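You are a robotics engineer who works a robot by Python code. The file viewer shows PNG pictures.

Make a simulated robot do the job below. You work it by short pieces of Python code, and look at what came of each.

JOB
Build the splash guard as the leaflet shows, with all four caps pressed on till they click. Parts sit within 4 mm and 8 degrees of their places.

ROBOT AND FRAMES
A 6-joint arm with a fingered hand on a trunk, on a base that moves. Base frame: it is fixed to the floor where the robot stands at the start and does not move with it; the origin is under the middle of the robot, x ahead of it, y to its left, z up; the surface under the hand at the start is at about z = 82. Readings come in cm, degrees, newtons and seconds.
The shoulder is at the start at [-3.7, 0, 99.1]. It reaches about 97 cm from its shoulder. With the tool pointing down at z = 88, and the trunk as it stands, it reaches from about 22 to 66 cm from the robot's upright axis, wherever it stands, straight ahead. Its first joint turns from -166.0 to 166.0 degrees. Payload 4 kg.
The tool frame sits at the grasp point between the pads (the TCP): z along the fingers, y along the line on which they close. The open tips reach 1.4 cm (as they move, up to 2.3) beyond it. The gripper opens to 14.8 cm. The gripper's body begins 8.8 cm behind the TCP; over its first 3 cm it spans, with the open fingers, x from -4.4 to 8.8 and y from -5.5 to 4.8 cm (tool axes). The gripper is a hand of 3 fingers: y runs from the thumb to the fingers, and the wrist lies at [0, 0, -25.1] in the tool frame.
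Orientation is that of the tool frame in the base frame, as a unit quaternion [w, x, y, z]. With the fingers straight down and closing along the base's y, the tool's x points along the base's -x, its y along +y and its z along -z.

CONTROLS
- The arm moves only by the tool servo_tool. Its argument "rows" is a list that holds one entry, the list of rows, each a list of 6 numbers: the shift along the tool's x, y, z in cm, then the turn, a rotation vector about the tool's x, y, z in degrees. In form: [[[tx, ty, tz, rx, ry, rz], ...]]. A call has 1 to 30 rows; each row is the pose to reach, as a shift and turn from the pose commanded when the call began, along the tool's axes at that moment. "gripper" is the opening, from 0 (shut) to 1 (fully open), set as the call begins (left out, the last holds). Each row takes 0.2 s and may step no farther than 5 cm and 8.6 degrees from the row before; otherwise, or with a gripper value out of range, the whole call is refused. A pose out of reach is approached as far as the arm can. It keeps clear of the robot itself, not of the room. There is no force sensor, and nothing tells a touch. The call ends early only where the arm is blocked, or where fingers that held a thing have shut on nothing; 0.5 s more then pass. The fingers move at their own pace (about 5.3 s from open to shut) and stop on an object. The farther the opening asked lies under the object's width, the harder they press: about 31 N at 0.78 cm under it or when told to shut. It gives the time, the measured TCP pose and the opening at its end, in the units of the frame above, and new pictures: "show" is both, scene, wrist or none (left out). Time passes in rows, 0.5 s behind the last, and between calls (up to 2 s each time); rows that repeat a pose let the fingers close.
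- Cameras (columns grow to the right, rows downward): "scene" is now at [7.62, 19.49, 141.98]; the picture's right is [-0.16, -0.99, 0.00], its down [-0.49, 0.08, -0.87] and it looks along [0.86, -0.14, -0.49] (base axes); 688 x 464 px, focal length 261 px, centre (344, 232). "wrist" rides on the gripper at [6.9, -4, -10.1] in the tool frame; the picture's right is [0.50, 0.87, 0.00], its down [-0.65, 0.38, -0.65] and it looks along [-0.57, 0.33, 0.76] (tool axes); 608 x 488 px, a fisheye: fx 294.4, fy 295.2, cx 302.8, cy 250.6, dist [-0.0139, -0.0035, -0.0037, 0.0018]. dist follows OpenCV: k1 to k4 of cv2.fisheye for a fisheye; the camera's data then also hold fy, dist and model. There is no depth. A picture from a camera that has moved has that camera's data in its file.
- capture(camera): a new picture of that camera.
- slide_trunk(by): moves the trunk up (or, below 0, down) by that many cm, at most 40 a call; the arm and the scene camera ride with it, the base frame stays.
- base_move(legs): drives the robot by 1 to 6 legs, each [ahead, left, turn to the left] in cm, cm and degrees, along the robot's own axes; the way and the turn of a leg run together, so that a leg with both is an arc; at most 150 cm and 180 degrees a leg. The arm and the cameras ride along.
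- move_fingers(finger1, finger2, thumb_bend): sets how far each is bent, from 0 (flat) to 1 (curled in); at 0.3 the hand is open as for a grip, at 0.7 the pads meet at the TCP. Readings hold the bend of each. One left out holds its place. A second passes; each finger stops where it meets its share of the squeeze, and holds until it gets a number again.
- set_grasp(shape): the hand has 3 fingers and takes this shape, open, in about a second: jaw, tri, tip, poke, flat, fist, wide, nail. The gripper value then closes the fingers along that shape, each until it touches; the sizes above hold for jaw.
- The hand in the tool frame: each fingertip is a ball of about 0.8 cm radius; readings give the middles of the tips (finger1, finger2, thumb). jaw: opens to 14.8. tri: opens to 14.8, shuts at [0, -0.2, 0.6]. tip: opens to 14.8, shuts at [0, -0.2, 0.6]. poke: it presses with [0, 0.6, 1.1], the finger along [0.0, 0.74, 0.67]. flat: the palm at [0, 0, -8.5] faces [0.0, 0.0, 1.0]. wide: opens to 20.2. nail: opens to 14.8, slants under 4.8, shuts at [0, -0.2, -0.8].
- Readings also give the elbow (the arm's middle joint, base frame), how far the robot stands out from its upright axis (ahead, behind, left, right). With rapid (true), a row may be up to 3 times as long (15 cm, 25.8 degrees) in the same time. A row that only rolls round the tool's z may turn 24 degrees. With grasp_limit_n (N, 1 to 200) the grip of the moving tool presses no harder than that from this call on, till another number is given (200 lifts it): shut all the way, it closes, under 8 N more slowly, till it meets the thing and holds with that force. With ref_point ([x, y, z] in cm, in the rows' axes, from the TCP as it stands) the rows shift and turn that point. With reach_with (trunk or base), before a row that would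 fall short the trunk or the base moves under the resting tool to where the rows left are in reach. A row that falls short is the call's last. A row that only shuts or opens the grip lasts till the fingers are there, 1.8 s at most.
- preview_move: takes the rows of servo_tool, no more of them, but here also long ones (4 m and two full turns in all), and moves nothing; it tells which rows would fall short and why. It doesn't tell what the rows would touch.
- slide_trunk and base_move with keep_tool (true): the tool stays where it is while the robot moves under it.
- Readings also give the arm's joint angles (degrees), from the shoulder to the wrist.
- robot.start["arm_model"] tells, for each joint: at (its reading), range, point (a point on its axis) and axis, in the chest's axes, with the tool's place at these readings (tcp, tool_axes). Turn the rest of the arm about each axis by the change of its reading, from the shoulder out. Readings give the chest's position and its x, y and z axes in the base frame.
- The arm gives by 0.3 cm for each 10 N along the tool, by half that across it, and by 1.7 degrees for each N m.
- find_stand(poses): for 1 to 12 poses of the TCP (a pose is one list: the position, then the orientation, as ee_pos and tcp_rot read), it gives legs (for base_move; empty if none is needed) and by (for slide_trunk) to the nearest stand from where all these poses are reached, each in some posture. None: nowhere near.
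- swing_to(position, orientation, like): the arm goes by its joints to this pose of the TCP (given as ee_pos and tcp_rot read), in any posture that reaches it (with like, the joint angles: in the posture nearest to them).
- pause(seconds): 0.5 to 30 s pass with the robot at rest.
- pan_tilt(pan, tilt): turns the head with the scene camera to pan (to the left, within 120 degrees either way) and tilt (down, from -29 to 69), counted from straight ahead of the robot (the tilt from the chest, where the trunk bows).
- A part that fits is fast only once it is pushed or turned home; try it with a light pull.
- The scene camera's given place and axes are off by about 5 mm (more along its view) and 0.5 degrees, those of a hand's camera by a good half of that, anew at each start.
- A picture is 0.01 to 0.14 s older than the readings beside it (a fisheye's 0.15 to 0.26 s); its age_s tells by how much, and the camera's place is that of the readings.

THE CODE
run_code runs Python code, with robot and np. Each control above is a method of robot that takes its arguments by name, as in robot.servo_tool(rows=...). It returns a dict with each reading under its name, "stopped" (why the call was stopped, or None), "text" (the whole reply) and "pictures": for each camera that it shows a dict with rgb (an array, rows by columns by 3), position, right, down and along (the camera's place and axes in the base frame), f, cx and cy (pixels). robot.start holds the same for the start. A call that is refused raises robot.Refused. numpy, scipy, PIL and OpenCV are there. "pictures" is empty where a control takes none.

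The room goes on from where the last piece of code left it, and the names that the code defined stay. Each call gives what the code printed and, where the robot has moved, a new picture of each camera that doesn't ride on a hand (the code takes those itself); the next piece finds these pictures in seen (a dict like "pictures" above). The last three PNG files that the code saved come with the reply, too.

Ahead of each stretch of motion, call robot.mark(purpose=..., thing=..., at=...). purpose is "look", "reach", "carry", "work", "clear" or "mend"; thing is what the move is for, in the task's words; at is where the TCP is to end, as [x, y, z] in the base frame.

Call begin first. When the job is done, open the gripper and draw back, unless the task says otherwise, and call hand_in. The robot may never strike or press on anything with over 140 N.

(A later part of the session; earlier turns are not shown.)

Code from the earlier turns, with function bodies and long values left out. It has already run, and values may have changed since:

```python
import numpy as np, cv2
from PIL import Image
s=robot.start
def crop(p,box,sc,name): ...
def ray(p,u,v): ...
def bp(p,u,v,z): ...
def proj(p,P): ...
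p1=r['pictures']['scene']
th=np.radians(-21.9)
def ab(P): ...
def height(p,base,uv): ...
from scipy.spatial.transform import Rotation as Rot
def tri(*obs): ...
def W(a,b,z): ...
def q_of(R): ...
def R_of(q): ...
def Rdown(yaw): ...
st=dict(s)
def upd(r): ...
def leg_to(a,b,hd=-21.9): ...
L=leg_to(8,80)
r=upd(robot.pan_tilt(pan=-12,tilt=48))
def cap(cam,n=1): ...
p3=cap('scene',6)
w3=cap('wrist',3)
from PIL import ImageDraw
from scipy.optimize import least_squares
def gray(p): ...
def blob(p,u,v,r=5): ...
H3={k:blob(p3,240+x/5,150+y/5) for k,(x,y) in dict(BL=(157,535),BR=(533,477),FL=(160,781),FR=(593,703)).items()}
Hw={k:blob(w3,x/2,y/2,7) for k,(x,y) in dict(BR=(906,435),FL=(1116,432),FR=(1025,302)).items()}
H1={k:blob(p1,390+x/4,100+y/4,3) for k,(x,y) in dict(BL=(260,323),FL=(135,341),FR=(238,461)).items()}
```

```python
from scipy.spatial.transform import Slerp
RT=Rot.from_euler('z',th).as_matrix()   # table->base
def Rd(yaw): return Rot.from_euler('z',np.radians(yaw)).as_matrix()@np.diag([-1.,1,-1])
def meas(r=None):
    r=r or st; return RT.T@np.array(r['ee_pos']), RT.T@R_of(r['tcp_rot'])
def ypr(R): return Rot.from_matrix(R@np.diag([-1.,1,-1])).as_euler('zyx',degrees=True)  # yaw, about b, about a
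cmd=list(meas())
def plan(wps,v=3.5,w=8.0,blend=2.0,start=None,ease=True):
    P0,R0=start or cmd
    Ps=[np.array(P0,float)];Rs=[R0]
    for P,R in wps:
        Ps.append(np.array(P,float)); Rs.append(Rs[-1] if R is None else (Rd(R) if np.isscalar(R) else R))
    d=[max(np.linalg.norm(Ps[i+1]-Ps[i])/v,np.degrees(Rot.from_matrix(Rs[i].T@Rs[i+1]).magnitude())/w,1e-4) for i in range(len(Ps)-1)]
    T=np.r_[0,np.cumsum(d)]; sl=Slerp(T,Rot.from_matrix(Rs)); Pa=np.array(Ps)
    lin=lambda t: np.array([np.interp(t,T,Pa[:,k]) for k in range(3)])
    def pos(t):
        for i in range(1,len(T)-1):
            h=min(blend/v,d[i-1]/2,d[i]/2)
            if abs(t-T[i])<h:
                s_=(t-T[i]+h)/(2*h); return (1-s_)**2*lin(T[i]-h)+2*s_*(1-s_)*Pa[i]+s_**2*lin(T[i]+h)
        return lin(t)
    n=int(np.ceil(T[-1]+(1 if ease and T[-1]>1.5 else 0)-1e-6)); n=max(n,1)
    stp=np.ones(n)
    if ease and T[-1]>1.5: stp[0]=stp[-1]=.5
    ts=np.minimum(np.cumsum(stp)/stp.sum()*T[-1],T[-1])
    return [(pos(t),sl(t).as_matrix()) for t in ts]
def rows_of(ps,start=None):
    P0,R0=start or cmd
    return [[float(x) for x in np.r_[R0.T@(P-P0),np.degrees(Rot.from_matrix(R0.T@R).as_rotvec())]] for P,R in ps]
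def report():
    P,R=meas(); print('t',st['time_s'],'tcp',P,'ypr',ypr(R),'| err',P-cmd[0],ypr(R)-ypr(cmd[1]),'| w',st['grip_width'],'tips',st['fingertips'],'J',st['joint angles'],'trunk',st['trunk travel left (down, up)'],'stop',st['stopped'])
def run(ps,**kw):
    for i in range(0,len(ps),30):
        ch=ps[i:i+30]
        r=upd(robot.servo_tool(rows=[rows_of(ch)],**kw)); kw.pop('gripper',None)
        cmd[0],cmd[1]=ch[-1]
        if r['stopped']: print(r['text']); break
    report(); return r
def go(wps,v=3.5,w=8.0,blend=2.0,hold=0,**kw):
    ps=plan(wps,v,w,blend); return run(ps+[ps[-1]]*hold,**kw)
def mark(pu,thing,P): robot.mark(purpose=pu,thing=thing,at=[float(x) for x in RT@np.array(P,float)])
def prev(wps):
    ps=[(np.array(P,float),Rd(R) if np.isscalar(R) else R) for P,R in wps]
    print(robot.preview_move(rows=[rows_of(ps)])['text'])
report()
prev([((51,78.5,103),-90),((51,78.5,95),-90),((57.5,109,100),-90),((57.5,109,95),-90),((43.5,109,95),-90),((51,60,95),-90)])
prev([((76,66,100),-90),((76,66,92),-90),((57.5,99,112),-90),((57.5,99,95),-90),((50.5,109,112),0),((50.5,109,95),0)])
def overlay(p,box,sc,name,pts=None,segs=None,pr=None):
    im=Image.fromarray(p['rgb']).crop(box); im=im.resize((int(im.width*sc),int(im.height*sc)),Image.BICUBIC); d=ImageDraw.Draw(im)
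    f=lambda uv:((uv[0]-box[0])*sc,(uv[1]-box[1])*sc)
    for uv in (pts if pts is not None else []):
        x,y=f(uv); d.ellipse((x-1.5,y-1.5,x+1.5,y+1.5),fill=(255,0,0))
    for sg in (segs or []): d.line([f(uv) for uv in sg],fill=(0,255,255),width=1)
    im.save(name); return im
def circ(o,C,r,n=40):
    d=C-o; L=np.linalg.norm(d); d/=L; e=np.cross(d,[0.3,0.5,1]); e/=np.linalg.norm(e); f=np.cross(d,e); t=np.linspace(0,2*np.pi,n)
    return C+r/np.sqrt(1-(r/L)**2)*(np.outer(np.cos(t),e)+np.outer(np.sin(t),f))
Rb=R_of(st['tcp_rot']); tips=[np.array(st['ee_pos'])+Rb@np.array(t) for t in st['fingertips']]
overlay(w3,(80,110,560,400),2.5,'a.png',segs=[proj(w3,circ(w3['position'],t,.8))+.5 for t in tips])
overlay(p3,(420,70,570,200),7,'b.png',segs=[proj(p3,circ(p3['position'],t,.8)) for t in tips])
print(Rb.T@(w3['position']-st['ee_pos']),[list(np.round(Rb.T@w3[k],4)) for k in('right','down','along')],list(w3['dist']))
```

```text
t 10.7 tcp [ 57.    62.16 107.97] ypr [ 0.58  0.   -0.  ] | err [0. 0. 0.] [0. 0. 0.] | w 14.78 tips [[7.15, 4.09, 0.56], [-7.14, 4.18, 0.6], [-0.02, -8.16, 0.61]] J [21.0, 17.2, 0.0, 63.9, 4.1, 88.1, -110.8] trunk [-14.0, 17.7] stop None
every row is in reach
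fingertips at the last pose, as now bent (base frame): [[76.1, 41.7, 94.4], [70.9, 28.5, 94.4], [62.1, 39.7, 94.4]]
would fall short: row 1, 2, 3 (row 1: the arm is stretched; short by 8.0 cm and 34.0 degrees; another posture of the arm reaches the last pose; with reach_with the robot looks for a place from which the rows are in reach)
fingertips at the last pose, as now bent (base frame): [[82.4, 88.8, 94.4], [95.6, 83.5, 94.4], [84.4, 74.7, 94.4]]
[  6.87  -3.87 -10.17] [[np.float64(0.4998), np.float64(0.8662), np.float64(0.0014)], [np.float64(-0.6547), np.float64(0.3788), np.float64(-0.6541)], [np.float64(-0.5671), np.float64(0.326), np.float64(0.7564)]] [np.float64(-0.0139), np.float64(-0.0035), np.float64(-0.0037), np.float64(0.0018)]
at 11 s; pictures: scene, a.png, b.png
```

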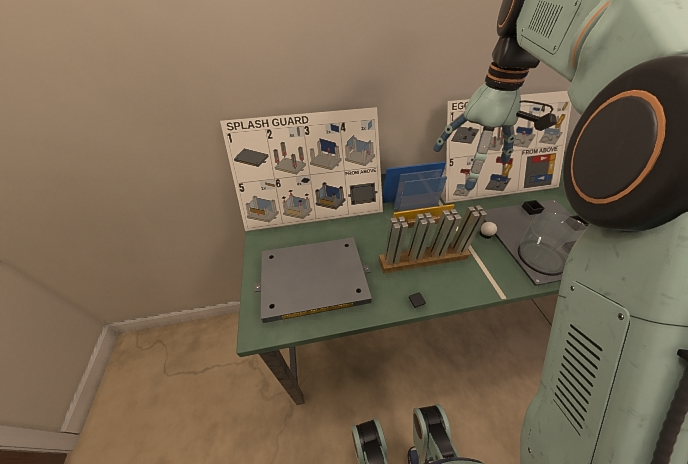

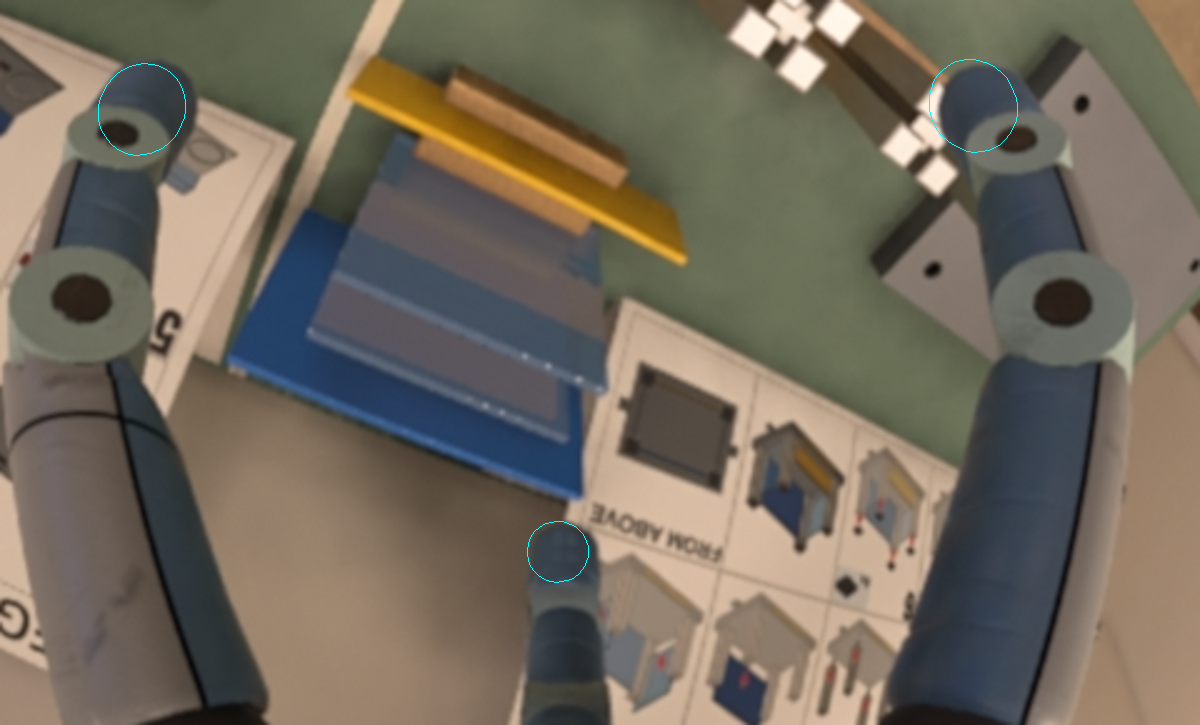

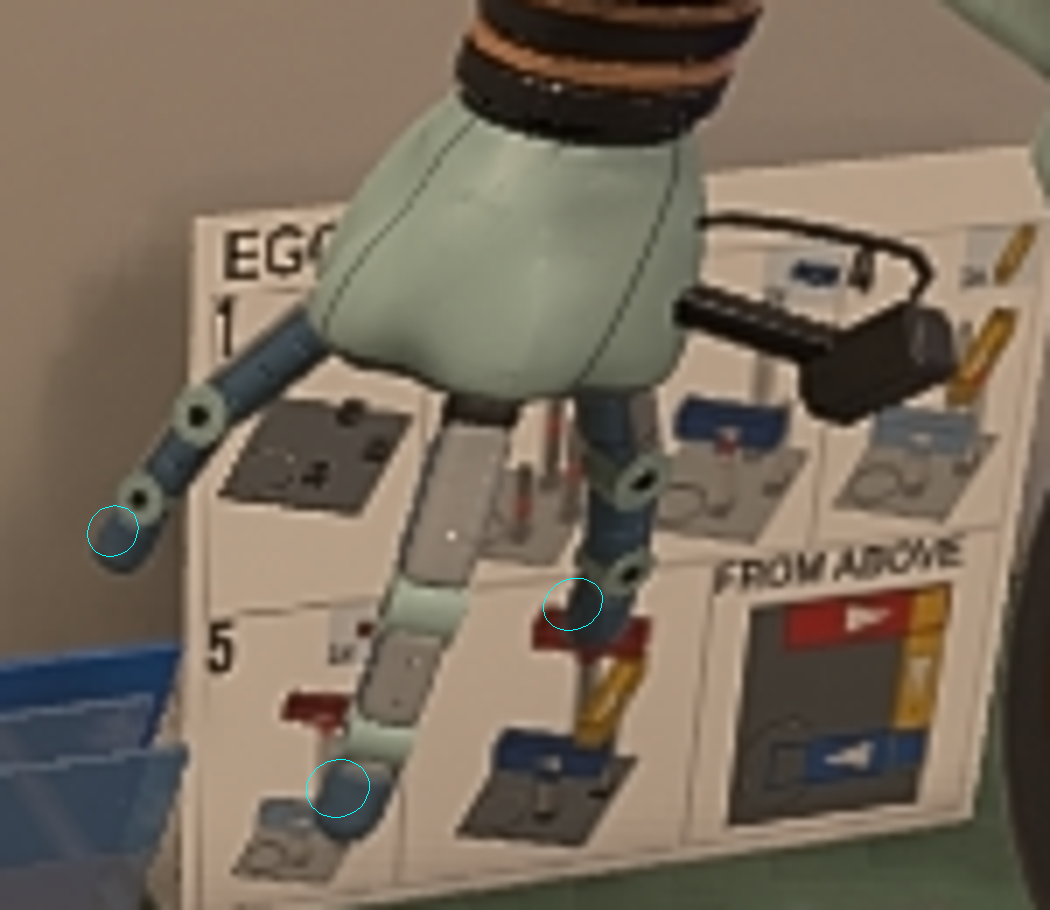

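```python
def snap(n=3,scene=True):
    w=cap('wrist',n); w['st']=dict(st); w['cmd']=(cmd[0].copy(),cmd[1].copy())
    if not scene: return w
    p=cap('scene',n); p['st']=dict(st); p['cmd']=w['cmd']; return w,p
for q in (w3,p3): q['st']=dict(st); q['cmd']=(cmd[0].copy(),cmd[1].copy())
mark("reach","first post",(51,78.6,95.5))
go([((51,78.6,103),-90)],gripper=0.37,hold=1)
w4,p4=snap()
crop(w4,(0,0,608,488),2,'a.png'); crop(p4,(340,100,500,280),6,'b.png')
```

```text
t 13.8 tcp [ 50.96  78.65 102.99] ypr [-90.02   0.    -0.  ] | err [-0.04  0.05 -0.01] [-0.02  0.    0.  ] | w 5.47 tips [[3.03, 1.78, 0.54], [-2.99, 1.64, 0.54], [-0.03, -3.48, 0.57]] J [1.1, 2.7, 0.0, 92.7, 0.2, 73.2, -0.4] trunk [-14.0, 17.7] stop None
at 14 s; pictures: scene, a.png, b.png
```

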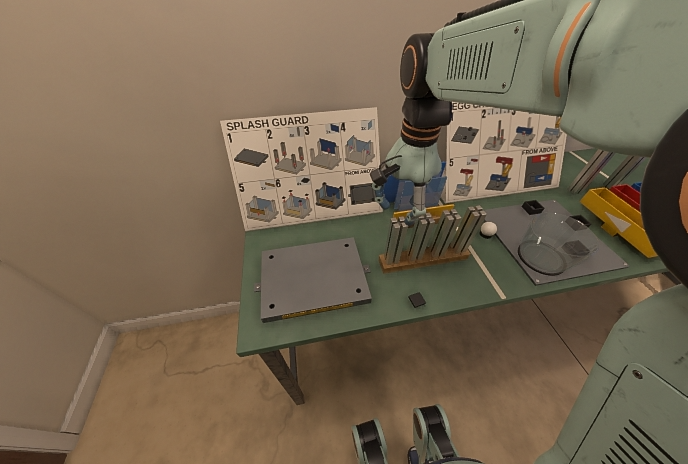

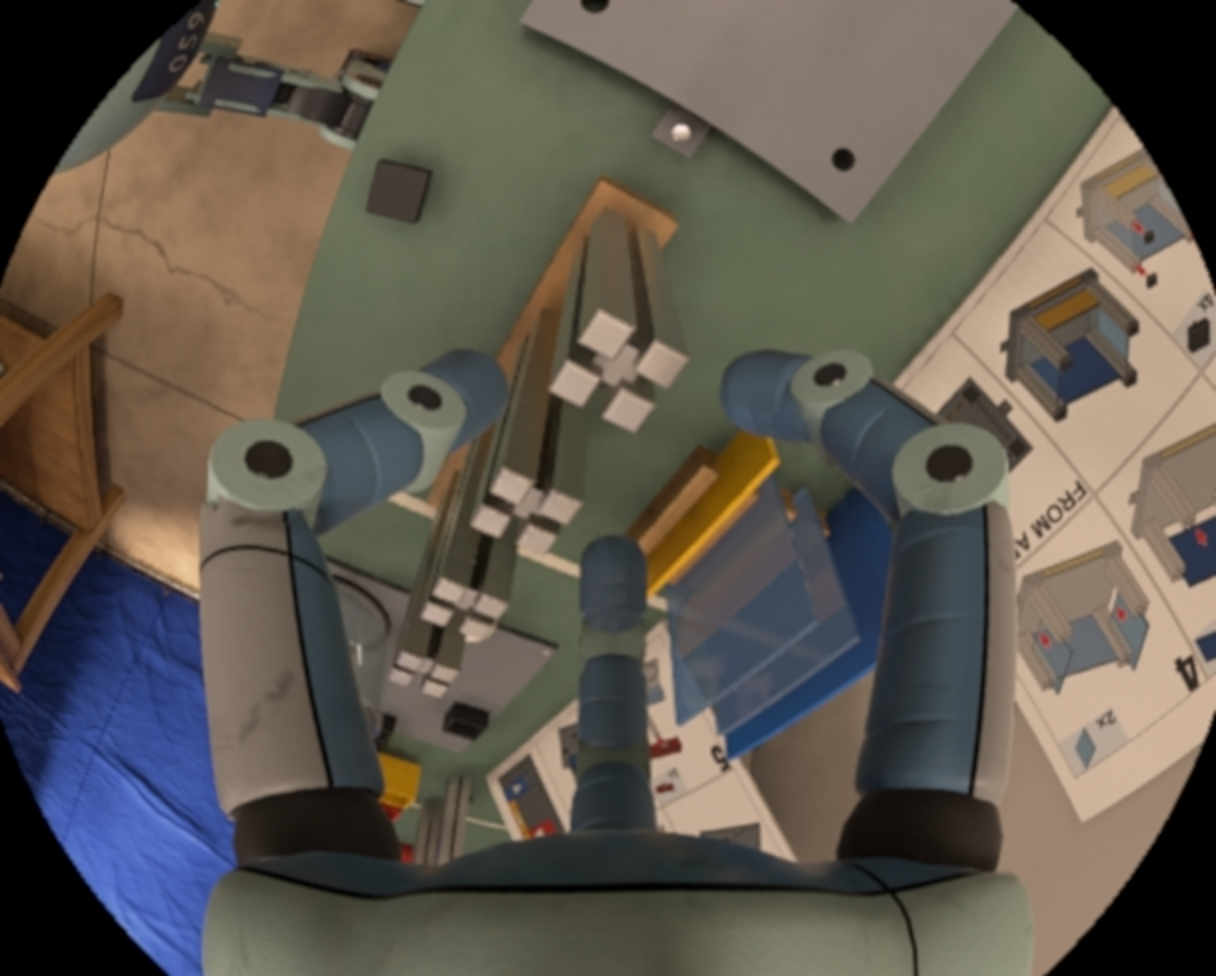

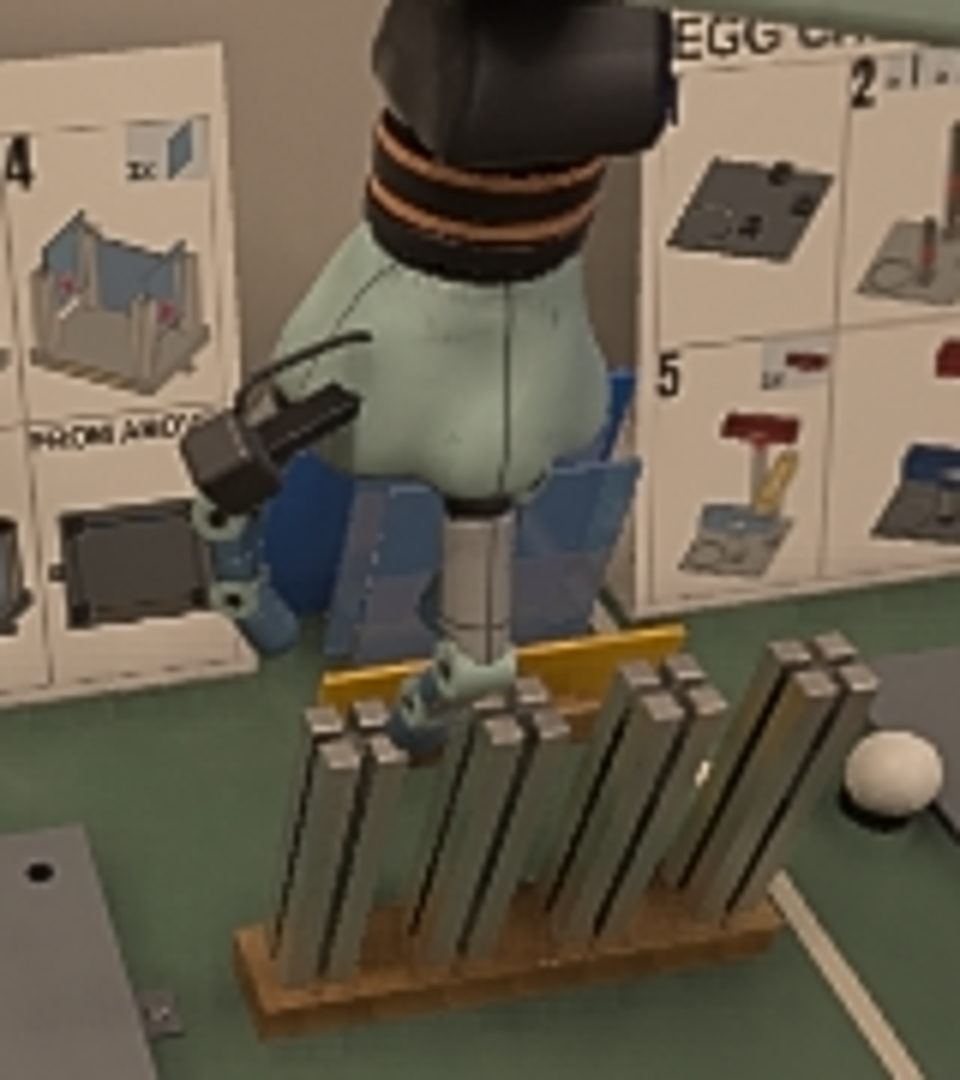

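```python
def camT(p,X):
    k='w' if p.get('dist') is not None else 's'
    R=RT.T@np.stack([p['right'],p['down'],p['along']],1); U,_,Vt=np.linalg.svd(R); R=U@Vt
    o=RT.T@np.array(p['position'],float); c=X['cam'+k]
    o=o+R@c[:3]; R=R@Rot.from_rotvec(np.radians(c[3:6])).as_matrix()
    if p.get('id') and 'n_'+p['id'] in X:
        c=X['n_'+p['id']]; o=o+c[:3]; R=Rot.from_rotvec(np.radians(c[3:6])).as_matrix()@R
    return o,R
def pj(p,P,X=None,oR=None):
    o,R=oR or camT(p,X or XX); c=(np.atleast_2d(np.array(P,float))-o)@R
    if p.get('dist') is not None:
        r=np.maximum(np.hypot(c[:,0],c[:,1]),1e-9); t=np.arctan2(r,c[:,2]); k=p['dist']
        td=t*(1+k[0]*t**2+k[1]*t**4+k[2]*t**6+k[3]*t**8)
        return np.stack([p['cx']+p['f']*td*c[:,0]/r,p['cy']+p['fy']*td*c[:,1]/r],1)+.5
    return np.stack([p['cx']+p['f']*c[:,0]/c[:,2],p['cy']+p['f']*c[:,1]/c[:,2]],1)
def rayT(p,u,v,X=None):
    o,R=camT(p,X or XX)
    if p.get('dist') is not None:
        x=(u-.5-p['cx'])/p['f']; y=(v-.5-p['cy'])/p['fy']; td=np.hypot(x,y); t=td; k=p['dist']
        for i in range(10): t=td/(1+k[0]*t**2+k[1]*t**4+k[2]*t**6+k[3]*t**8)
        d=np.array([np.sin(t)*x/td,np.sin(t)*y/td,np.cos(t)])
    else: d=np.array([(u-p['cx'])/p['f'],(v-p['cy'])/p['f'],1])
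    d=R@d; return o,d/np.linalg.norm(d)
def bpT(p,u,v,val,ax=2):
    o,d=rayT(p,u,v); return o+d*(val-o[ax])/d[ax]
def triT(*obs):
    M=np.zeros((3,3)); b=np.zeros(3); rs=[]
    for p,u,v in obs:
        o,d=rayT(p,u,v); N=np.eye(3)-np.outer(d,d); M+=N; b+=N@o; rs.append((o,N))
    X=np.linalg.solve(M,b)
    return X,[round(float(np.linalg.norm(N@(X-o))),2) for o,N in rs]
def solve(X,free,pobs=(),eobs=(),priors=(),verbose=True):
    sizes=[len(X[k]) for k in free]; x0=np.concatenate([X[k] for k in free]).astype(float)
    def unp(x):
        Y=dict(X); i=0
        for k,n in zip(free,sizes): Y[k]=x[i:i+n].copy(); i+=n
        return Y
    def res(x,split=False):
        Y=unp(x); C={}; r1=[];r2=[];r3=[]
        def cm(p):
            if id(p) not in C: C[id(p)]=camT(p,Y)
            return C[id(p)]
        for p,fn,uv,sg in pobs: r1.append((pj(p,fn(Y),oR=cm(p))[0]-uv)/sg)
        for p,fn,D,sg in eobs:
            o,R=cm(p); P0,P1=fn(Y); n=np.cross(P0-o,P1-o); n/=np.linalg.norm(n); r2.append((D@(R.T@n))*p['f']/sg)
        for fn in priors: r3.append(np.atleast_1d(fn(Y)))
        if split: return r1,r2,r3
        return np.concatenate(r1+r2+r3)
    s_=least_squares(res,x0,loss='soft_l1',f_scale=1.5,x_scale=1.0,max_nfev=40)
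    Y=unp(s_.x); sd=np.sqrt(np.diag(np.linalg.pinv(s_.jac.T@s_.jac))); S=unp(sd)
    global lastres; lastres=res(s_.x,True)
    if verbose:
        print('rms',[round(float(np.sqrt(np.mean(np.concatenate(r)**2))),2) if r else None for r in lastres])
        for k in free:
            if not k.startswith('n_') and not k.startswith('f_'): print(' ',k,Y[k],'+-',S[k])
    return Y
XX=dict(camw=np.zeros(6),cams=np.zeros(6),post1=np.array([51,78.6,0.]),post2=np.array([51,72.4,0.]),post3=np.array([51,66.2,0.]),post4=np.array([51,60,0.]),pz=np.array([98.,0.95]),base=np.array([50.5,99,84.,0,7,10]))
def Rz(d): c,s_=np.cos(np.radians(d)),np.sin(np.radians(d)); return np.array([[c,-s_,0],[s_,c,0],[0,0,1]])
def blk(i,sa,sb): return lambda Y: np.r_[Y['post%d'%i][:2],Y['pz'][0]]+Rz(Y['post%d'%i][2])@np.array([sa,sb,0])*Y['pz'][1]
SG=dict(BL=(1,1),BR=(1,-1),FL=(-1,1),FR=(-1,-1))
def hole(k): return lambda Y: Y['base'][:3]+Rz(Y['base'][3])@np.array([SG[k][0]*Y['base'][4],SG[k][1]*Y['base'][5],0])
for q,n in((w3,'w3'),(w4,'w4'),(p3,'p3'),(p4,'p4')): q['id']=n
pobs=[]
for i,l in {4:[(232,168),(378,257),(145,303),(290,385)],3:[(696,470),(815,558),(608,588),(724,674)],2:[None,None,(963,860),(1049,931)]}.items():
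    for uv,sg in zip(l,[(-1,-1),(-1,1),(1,-1),(1,1)]):
        if uv: pobs.append((w3,blk(i,*sg),np.array(uv)/6+(280,25),.4))
for i,l in {1:[(606,333),(662,363),(576,383),(628,410)],2:[(511,485),(560,507),(491,521),(537,540)],3:[(450,590),(489,607),(438,614),None],4:[(410,661),(441,674),(403,678),(434,689)]}.items():
    for uv,sg in zip(l,[(-1,1),(1,1),(-1,-1),(1,-1)]):
        if uv: pobs.append((w4,blk(i,*sg),np.array(uv)/2,.5))
for i,l in {1:[(190,248),(269,238),(216,306),(297,295)],2:[(455,210),(531,200),(487,266),(566,255)],3:[(716,172),(792,163),(753,227),(827,216)],4:[(968,137),(1042,127),(1008,188),(1082,178)]}.items():
    for uv,sg in zip(l,[(1,1),(1,-1),(-1,1),(-1,-1)]): pobs.append((p3,blk(i,*sg),np.array(uv)/10+(375,195),.25))
nblk=len(pobs)
for k in H3: pobs.append((p3,hole(k),np.array(H3[k]),.15))
for k in Hw: pobs.append((w3,hole(k),np.array(Hw[k]),.2))
pobs.append((w4,hole('BR'),np.array(blob(w4,843/2,159/2,10)),.2))
def feat(name,*obs,sg=.6):
    XX['f_'+name]=triT(*obs)[0]
    for p,u,v in obs: pobs.append((p,(lambda Y,n=name:Y['f_'+n]),np.array([u,v]),sg))
feat('cap',(w3,943/2,131/2),(w4,397/2,191/2),(p3,240+887/5,150+746/5))
feat('leafR',(w3,160+1018/6,120+653/6),(p3,240+714/5,150+309/5))
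feat('eggL',(w3,160+231/6,120+277/6),(p3,240+1030/5,150+265/5))
feat('screw',(w3,311/2,202/2),(w4,546/2,652/2))
feat('ball',(w3,395/2,104/2),(p3,240+1245/5,150+396/5))
pri=[lambda Y:Y['camw']/np.array([.2,.2,.3,.3,.3,.3]),lambda Y:Y['cams']/np.array([.4,.4,.6,.5,.5,.5])]
for n in('w3','w4'):
    XX['n_'+n]=np.zeros(6); pri.append(lambda Y,n=n:Y['n_'+n]/np.array([.03,.03,.03,.04,.04,.04]))
XX=solve(XX,list(XX),pobs,priors=pri)
for k in XX:
    if k[:2] in('f_','n_'): print(k,XX[k])
def tipsT(q):
    P,R=meas(q['st']); return [P+R@np.array(t) for t in q['st']['fingertips']]
overlay(w4,(180,80,430,330),5,'a.png',pts=[pj(w4,f(XX))[0] for p,f,_,_ in pobs if p is w4],segs=[pj(w4,circ(camT(w4,XX)[0],t,.8)) for t in tipsT(w4)])
overlay(p3,(420,70,570,200),7,'b.png',segs=[pj(p3,circ(camT(p3,XX)[0],t,.8)) for t in tipsT(p3)])
```

```text
rms [0.74, None, 0.98]
  camw [ 0.01 -0.07 -0.24 -0.14 -0.23 -0.24] +- [0.1  0.17 0.23 0.11 0.17 0.2 ]
  cams [-0.07 -0.04  0.45  0.56 -0.15 -0.13] +- [0.25 0.26 0.5  0.22 0.19 0.19]
  post1 [51.13 78.87 -0.14] +- [0.09 0.07 0.68]
  post2 [51.13 72.62  0.09] +- [0.09 0.06 0.71]
  post3 [51.13 66.38  0.06] +- [0.09 0.08 0.64]
  post4 [51.14 60.16 -0.08] +- [0.11 0.12 0.63]
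  pz [98.36  0.91] +- [0.26 0.01]
  base [51.08 99.01 84.41  0.15  7.04 10.01] +- [0.14 0.22 0.35 0.25 0.06 0.09]
f_cap [39.8  75.9  83.15]
f_leafR [70.95 74.8  82.6 ]
f_eggL [70.82 53.54 82.81]
f_screw [64.43 44.5  82.82]
f_ball [56.26 47.84 84.36]
n_w3 [-0.   -0.    0.    0.01 -0.01 -0.12]
n_w4 [ 0.    0.   -0.    0.01  0.02  0.12]
at 14 s; pictures: a.png, b.png
```

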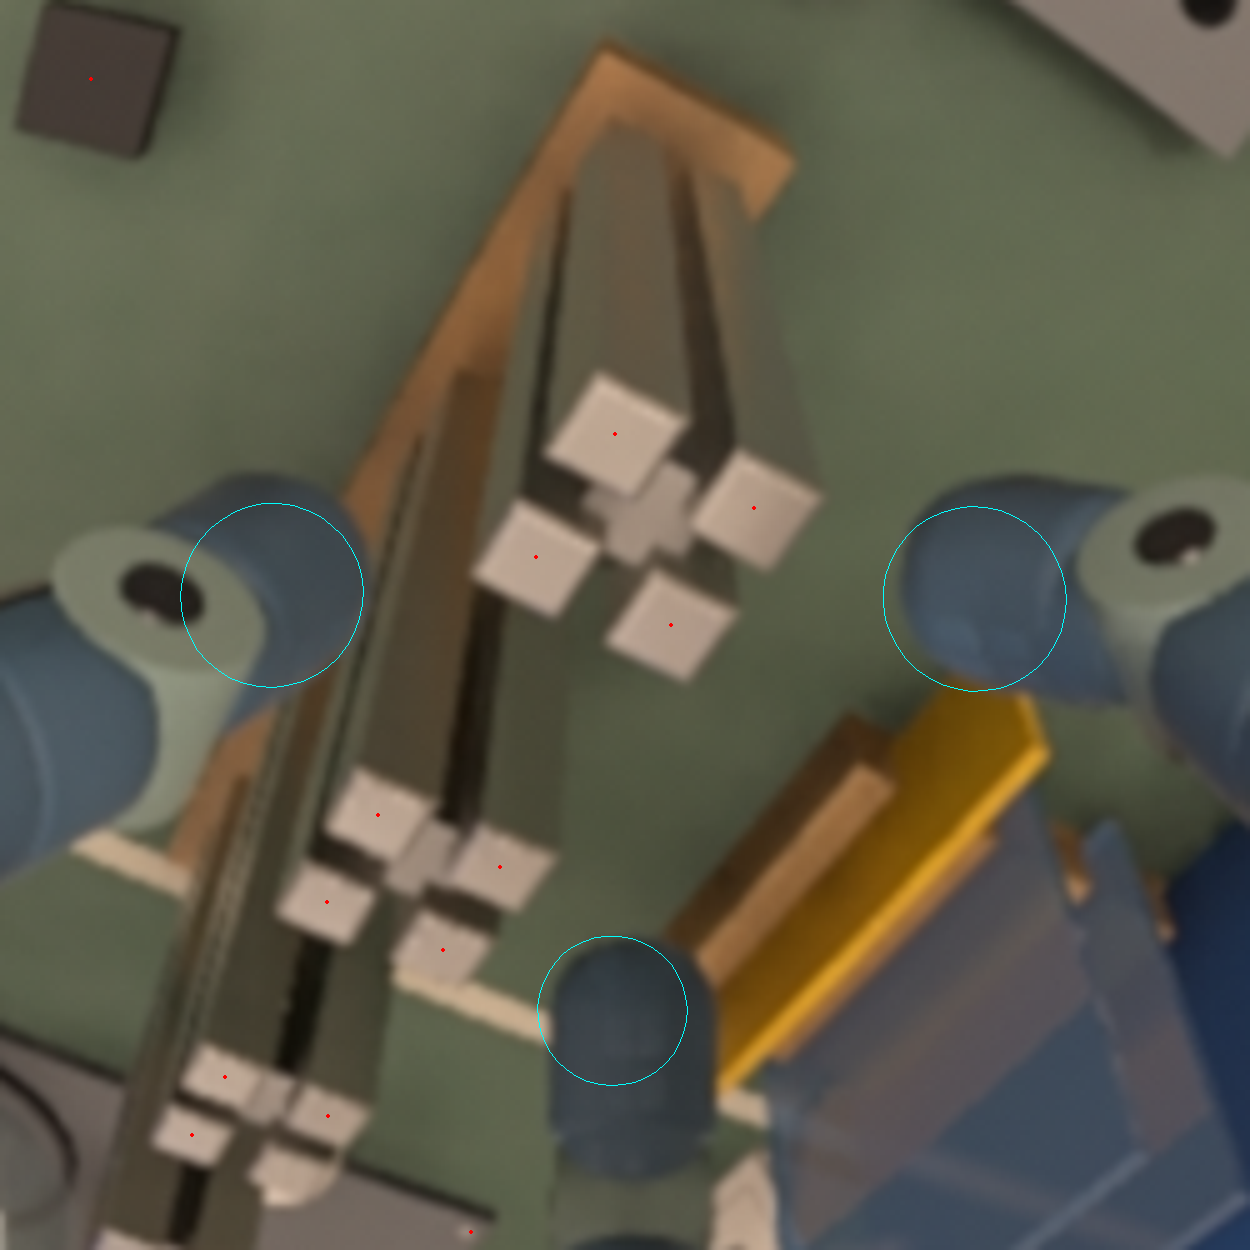

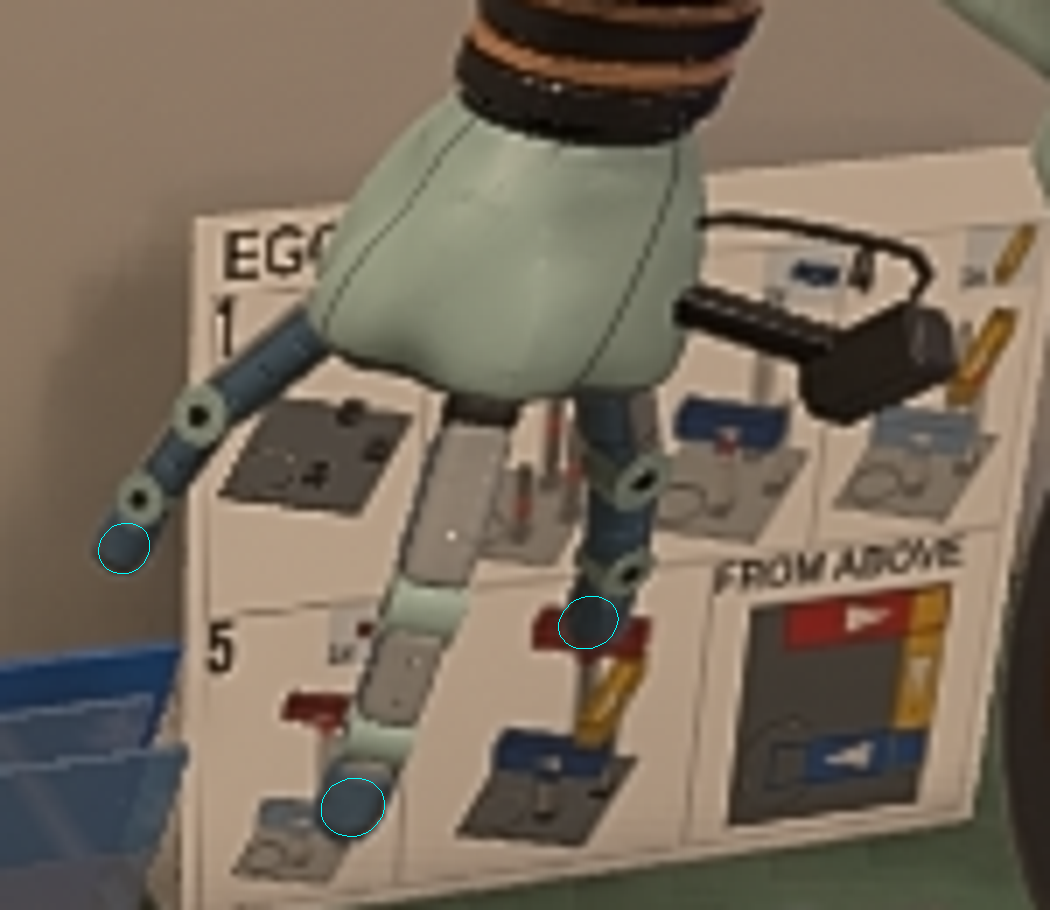

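```python
for q in (w3,w4):
    P,R=meas(q['st']); o,Rc=camT(dict(q,id=None),dict(camw=np.zeros(6)))
    print(R.T@(o-P), q['cmd'][1].T@(o-q['cmd'][0]), np.round((R.T@Rc).T.ravel(),4).tolist())
eT=np.array([0,-1.,0]); lT=np.array([1.,0,0]); e1=np.array([.866,.5,0]); l1=np.array([.5,-.866,0]); e2=np.array([-.866,.5,0]); ez=np.array([0,0,1.])
def toolpose(q,Y):
    P,R=meas(q['st'])
    if q.get('id') and 'n_'+q['id'] in Y:
        c=Y['n_'+q['id']]; o=RT.T@np.array(q['position']); dR=Rot.from_rotvec(np.radians(c[3:])).as_matrix(); P=o+c[:3]+dR@(P-o); R=dR@R
    return P,R
def intool(q,f):
    def g(Y): P,R=toolpose(q,Y); return P+R@f(Y)
    return g
XX['h']=np.array([.9,1.0]); pri.append(lambda Y:(Y['h']-[.9,1.0])/.12)
for q,prs in((w3,[((254,327),(973,331),12,(7.9,-1.3)),((225,458),(1010,462),17,(7.2,-3.8))]),(w4,[((423,397),(829,374),11,(4.6,-1.1)),((268,459),(949,464),17,(6,-3.3))])):
    for j,(l,r_,rad,ini) in enumerate(prs):
        n='f_j%s%d'%(q['id'],j); XX[n]=np.array(ini,float)
        pobs.append((q,intool(q,lambda Y,n=n,j=j:Y[n][0]*eT+Y['h'][j]*lT+Y[n][1]*ez),np.array(l)/2,.5))
        pobs.append((q,intool(q,lambda Y,n=n,j=j:Y[n][0]*e1+Y['h'][j]*l1+Y[n][1]*ez),np.array(r_)/2,.5))
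pobs.append((w4,intool(w4,lambda Y:3.47*e2+.55*ez),np.array([180+632/5,80+1016/5]),np.array([.4,1.])))
pobs.append((w3,intool(w3,lambda Y:8.2*e2+.59*ez),np.array([80+564/2.5,110+552/2.5]),np.array([.4,1.])))
for t,uv in zip(tipsT(p3),[(353,806),(124,548),(596,617)]): pobs.append((p3,lambda Y,t=t:t,np.array(uv)/7+(420,70),.6))
pri[2:4]=[lambda Y,n=n:Y['n_'+n]/np.array([.04,.04,.04,.05,.05,.12]) for n in('w3','w4')]
XX=solve(XX,list(XX),pobs,priors=pri)
for k in XX:
    if k[:2] in('f_','n_'): print(k,XX[k])
for uv in [(601,372),(691,421),(543,453),(627,497),(741,448),(824,497),(766,574),(471,574),(687,685),(740,614),(603,641)]:
    print(bpT(w4,180+uv[0]/5,80+uv[1]/5,XX['pz'][0])[:2]-XX['post1'][:2])
print('bottom',bpT(w4,180+618/5,80+120/5,XX['post1'][1]+1.5,1))
```

```text
[  6.87  -3.87 -10.17] [  6.87  -3.87 -10.17] [0.4998, 0.8661, 0.0014, -0.6547, 0.3788, -0.6541, -0.5671, 0.326, 0.7564]
[  6.86  -3.95 -10.11] [  6.92  -3.98 -10.1 ] [0.4988, 0.8667, 0.0008, -0.6561, 0.3782, -0.653, -0.5663, 0.3253, 0.7573]
rms [2.45, None, 0.99]
  camw [-0.2  -0.09 -0.15 -0.04 -0.09 -0.23] +- [0.03 0.05 0.11 0.1  0.1  0.06]
  cams [ 0.18 -0.13  0.24  0.35 -0.39 -0.25] +- [0.19 0.2  0.29 0.19 0.15 0.1 ]
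  post1 [51.1  78.78  0.3 ] +- [0.06 0.06 0.65]
  post2 [51.16 72.52  0.46] +- [0.06 0.04 0.7 ]
  post3 [51.18 66.27  0.18] +- [0.07 0.04 0.6 ]
  post4 [51.21 60.03  0.07] +- [0.07 0.05 0.58]
  pz [98.2   0.91] +- [0.07 0.01]
  base [51.   99.09 84.16  0.31  7.06 10.07] +- [0.08 0.16 0.15 0.14 0.04 0.06]
  h [0.95 0.97] +- [0.13 0.12]
f_cap [39.77 75.79 83.  ]
f_leafR [71.07 74.82 82.24]
f_eggL [71.02 53.43 82.39]
f_screw [64.63 44.34 82.48]
f_ball [56.35 47.67 84.05]
n_w3 [-0.02  0.   -0.01 -0.   -0.   -0.07]
n_w4 [0.03 0.01 0.   0.01 0.   0.53]
f_jw30 [ 7.8  -1.77]
f_jw31 [ 6.63 -4.86]
f_jw40 [ 4.64 -1.53]
f_jw41 [ 6.05 -4.42]
[-1.44  1.47]
[-0.29  1.46]
[-1.5   0.29]
[-0.41  0.29]
[0.36 1.47]
[1.5  1.46]
[1.5  0.26]
[-1.47 -1.5 ]
[ 1.54 -1.55]
[ 1.54 -0.36]
[ 0.33 -1.53]
bottom [49.8  80.28 84.89]
at 14 s; pictures: none, as the robot has not moved
```

```python
print([(i,pobs[i][0]['id'],np.round(r,1).tolist()) for i,r in enumerate(lastres[0]) if np.abs(r).max()>1.5]); print(len(pobs))
pobs=pobs[:-9]+pobs[-7:]; XX.pop('f_jw40')
XX=solve(XX,list(XX),pobs,priors=pri)
print([(i,pobs[i][0]['id'],np.round(r,1).tolist()) for i,r in enumerate(lastres[0]) if np.abs(r).max()>1.5])
for k in XX:
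    if k[:2] in('f_','n_'): print(k,XX[k])
```

```text
[(19, 'w4', [2.0, -0.8]), (20, 'w4', [-1.7, -0.0]), (22, 'w4', [3.6, -0.3]), (23, 'w4', [-2.3, -0.6]), (62, 'w3', [-2.9, -0.1]), (63, 'w3', [-3.1, 0.1]), (64, 'w4', [-6.9, -5.1]), (65, 'w4', [-8.6, 20.2]), (66, 'w4', [5.9, 0.9]), (67, 'w4', [14.5, -1.0]), (68, 'w4', [2.7, 0.6]), (72, 'p3', [-1.6, 0.9])]
73
rms [1.34, None, 0.9]
  camw [-0.15 -0.09 -0.17 -0.03 -0.16 -0.27] +- [0.03 0.05 0.11 0.1  0.1  0.06]
  cams [ 0.13 -0.16  0.21  0.31 -0.36 -0.24] +- [0.19 0.2  0.29 0.19 0.15 0.1 ]
  post1 [51.1  78.8   0.25] +- [0.06 0.06 0.65]
  post2 [51.15 72.54  0.4 ] +- [0.06 0.04 0.7 ]
  post3 [51.17 66.29  0.16] +- [0.06 0.04 0.6 ]
  post4 [51.19 60.04  0.03] +- [0.07 0.05 0.58]
  pz [98.2   0.91] +- [0.07 0.01]
  base [51.01 99.11 84.12  0.28  7.06 10.08] +- [0.08 0.15 0.15 0.14 0.04 0.06]
  h [0.91 0.97] +- [0.12 0.12]
[(19, 'w4', [2.0, -0.8]), (20, 'w4', [-1.7, -0.1]), (22, 'w4', [3.7, -0.3]), (23, 'w4', [-2.3, -0.7]), (62, 'w3', [-4.3, -0.3]), (63, 'w3', [-5.0, 0.3]), (64, 'w4', [6.0, 0.8]), (65, 'w4', [10.8, -0.8]), (70, 'p3', [-1.7, 0.9])]
f_cap [39.74 75.8  82.97]
f_leafR [71.08 74.82 82.21]
f_eggL [71.04 53.39 82.34]
f_screw [64.62 44.29 82.46]
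f_ball [56.34 47.64 84.02]
n_w3 [-0.02  0.01 -0.01  0.01 -0.   -0.09]
n_w4 [ 0.03  0.01 -0.    0.01 -0.    0.47]
f_jw30 [ 7.85 -1.7 ]
f_jw31 [ 6.65 -4.86]
f_jw41 [ 6.04 -4.41]
at 14 s; pictures: none, as the robot has not moved
```

```python
for i in range(60,68): pobs[i]=pobs[i][:3]+(2.5,)
NS=np.array([.06,.06,.05,.1,.1,.3])
pri=pri[:2]+[pri[4]]
def addpic(q,n):
    q['id']=n; XX.setdefault('n_'+n,np.zeros(6)); pri.append(lambda Y,n=n:Y['n_'+n]/NS)
addpic(w3,'w3'); addpic(w4,'w4')
XX=solve(XX,list(XX),pobs,priors=pri); print(XX['n_w3'],XX['n_w4'])
G=np.r_[XX['post1'][:2]+[.42,0],96.7]
mark("reach","first post",G)
go([((G[0],G[1],100.5),-90),(G,-90)],v=2.0,blend=1)
w5,p5=snap()
crop(w5,(0,0,608,488),2,'a.png'); crop(p5,(340,130,480,280),6,'b.png')
```

```text
rms [0.63, None, 0.49]
  camw [-0.11 -0.09 -0.11 -0.03 -0.14 -0.23] +- [0.05 0.07 0.12 0.12 0.16 0.17]
  cams [ 0.1  -0.19  0.33  0.32 -0.34 -0.17] +- [0.22 0.22 0.33 0.2  0.17 0.15]
  post1 [51.14 78.81  0.2 ] +- [0.07 0.07 0.67]
  post2 [51.18 72.56  0.35] +- [0.07 0.06 0.71]
  post3 [51.2  66.33  0.05] +- [0.08 0.06 0.62]
  post4 [51.21 60.09 -0.05] +- [0.08 0.07 0.6 ]
  pz [98.19  0.91] +- [0.1  0.01]
  base [51.09 99.11 84.14  0.2   7.05 10.06] +- [0.12 0.19 0.19 0.21 0.04 0.06]
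  h [0.9 1. ] +- [0.12 0.12]
[-0.02  0.   -0.02  0.   -0.02 -0.16] [0.02 0.01 0.01 0.03 0.   0.47]
t 15.2 tcp [51.55 78.88 96.74] ypr [-89.86   0.    -0.  ] | err [-0.01  0.06  0.04] [0.14 0.   0.  ] | w 5.47 tips [[3.03, 1.78, 0.54], [-2.99, 1.64, 0.54], [-0.03, -3.48, 0.57]] J [0.8, 6.2, 0.0, 98.5, 0.2, 64.0, -0.3] trunk [-14.0, 17.7] stop None
at 15 s; pictures: scene, a.png, b.png
```

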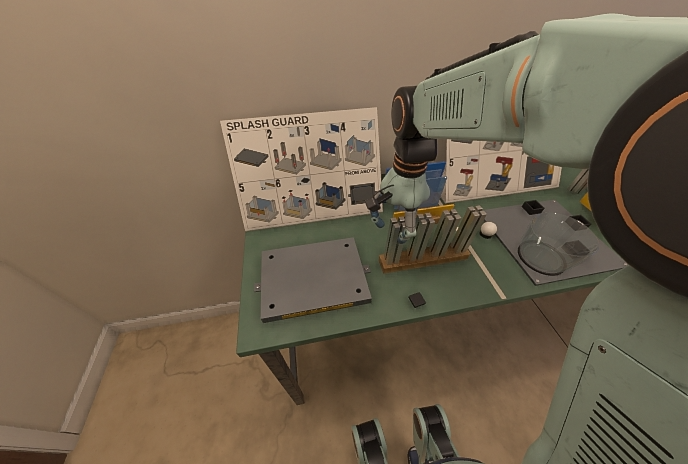

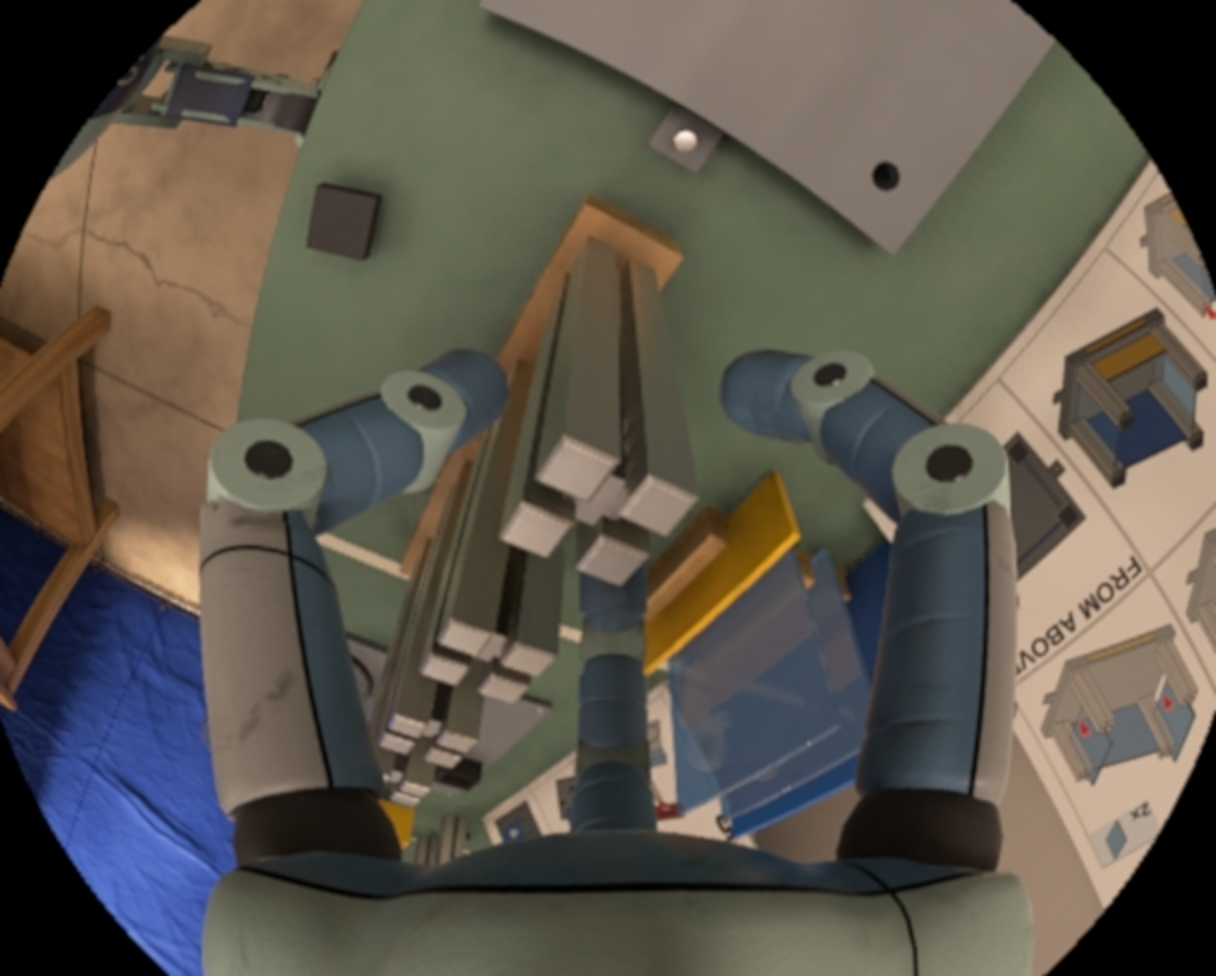

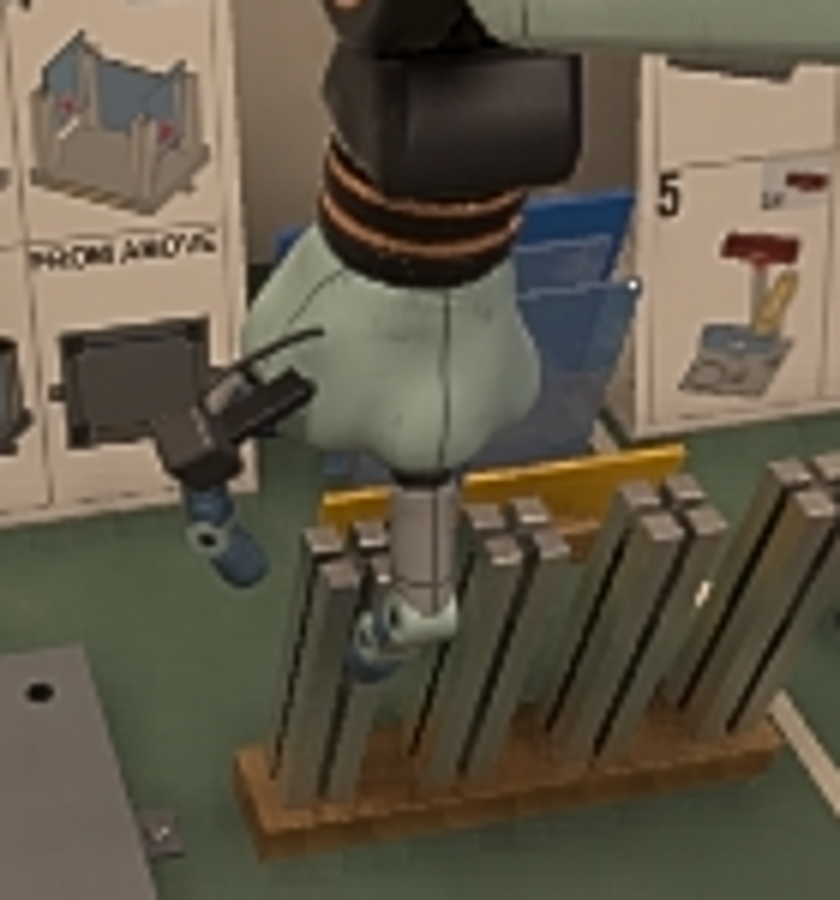

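```python
def grip(g,n=1,**kw): return run([tuple(cmd)]*n,gripper=g,**kw)
r=grip(0,grasp_limit_n=22); print(r['text'])
w6,p6=snap()
crop(w6,(160,70,460,370),4,'a.png'); crop(p6,(340,130,480,280),6,'b.png')
```

```text
t 16.9 tcp [51.55 78.85 96.71] ypr [-89.86   0.    -0.  ] | err [-0.01  0.03  0.01] [0.14 0.   0.  ] | w 3.32 tips [[1.97, 1.02, 0.53], [-1.96, 1.04, 0.52], [0.04, -2.22, 0.32]] J [0.9, 6.2, 0.0, 98.6, 0.2, 63.9, -0.4] trunk [-14.0, 17.7] stop None
time_s: 16.9
ee_pos: [77.24, 53.93, 96.71]
tcp_rot: [0.0, 0.828, 0.561, 0.0]
grip_width: 3.32
shape: jaw
bend: [0.63, 0.63, 0.61]
fingertips: [[1.97, 1.02, 0.53], [-1.96, 1.04, 0.52], [0.04, -2.22, 0.32]]
joint angles: [0.9, 6.2, 0.0, 98.6, 0.2, 63.9, -0.4]
elbow: [46.93, 66.22, 133.47]
joints allow a turn about the tool's z of: [170.0, -170.0]
trunk travel left (down, up): [-14.0, 17.7]
robot x, y, heading: [36.86, 70.85, -21.2]
stands out: [48.8, 31.6, 34.9, 26.0]
chest position: [30.39, 72.82, 99.73]
chest axes: [[0.9131, -0.3555, -0.1996], [0.3628, 0.9319, 0.0], [0.186, -0.0724, 0.9799]]
head pan, tilt: [-11.9, 48.0]
at 17 s; pictures: scene, a.png, b.png
```

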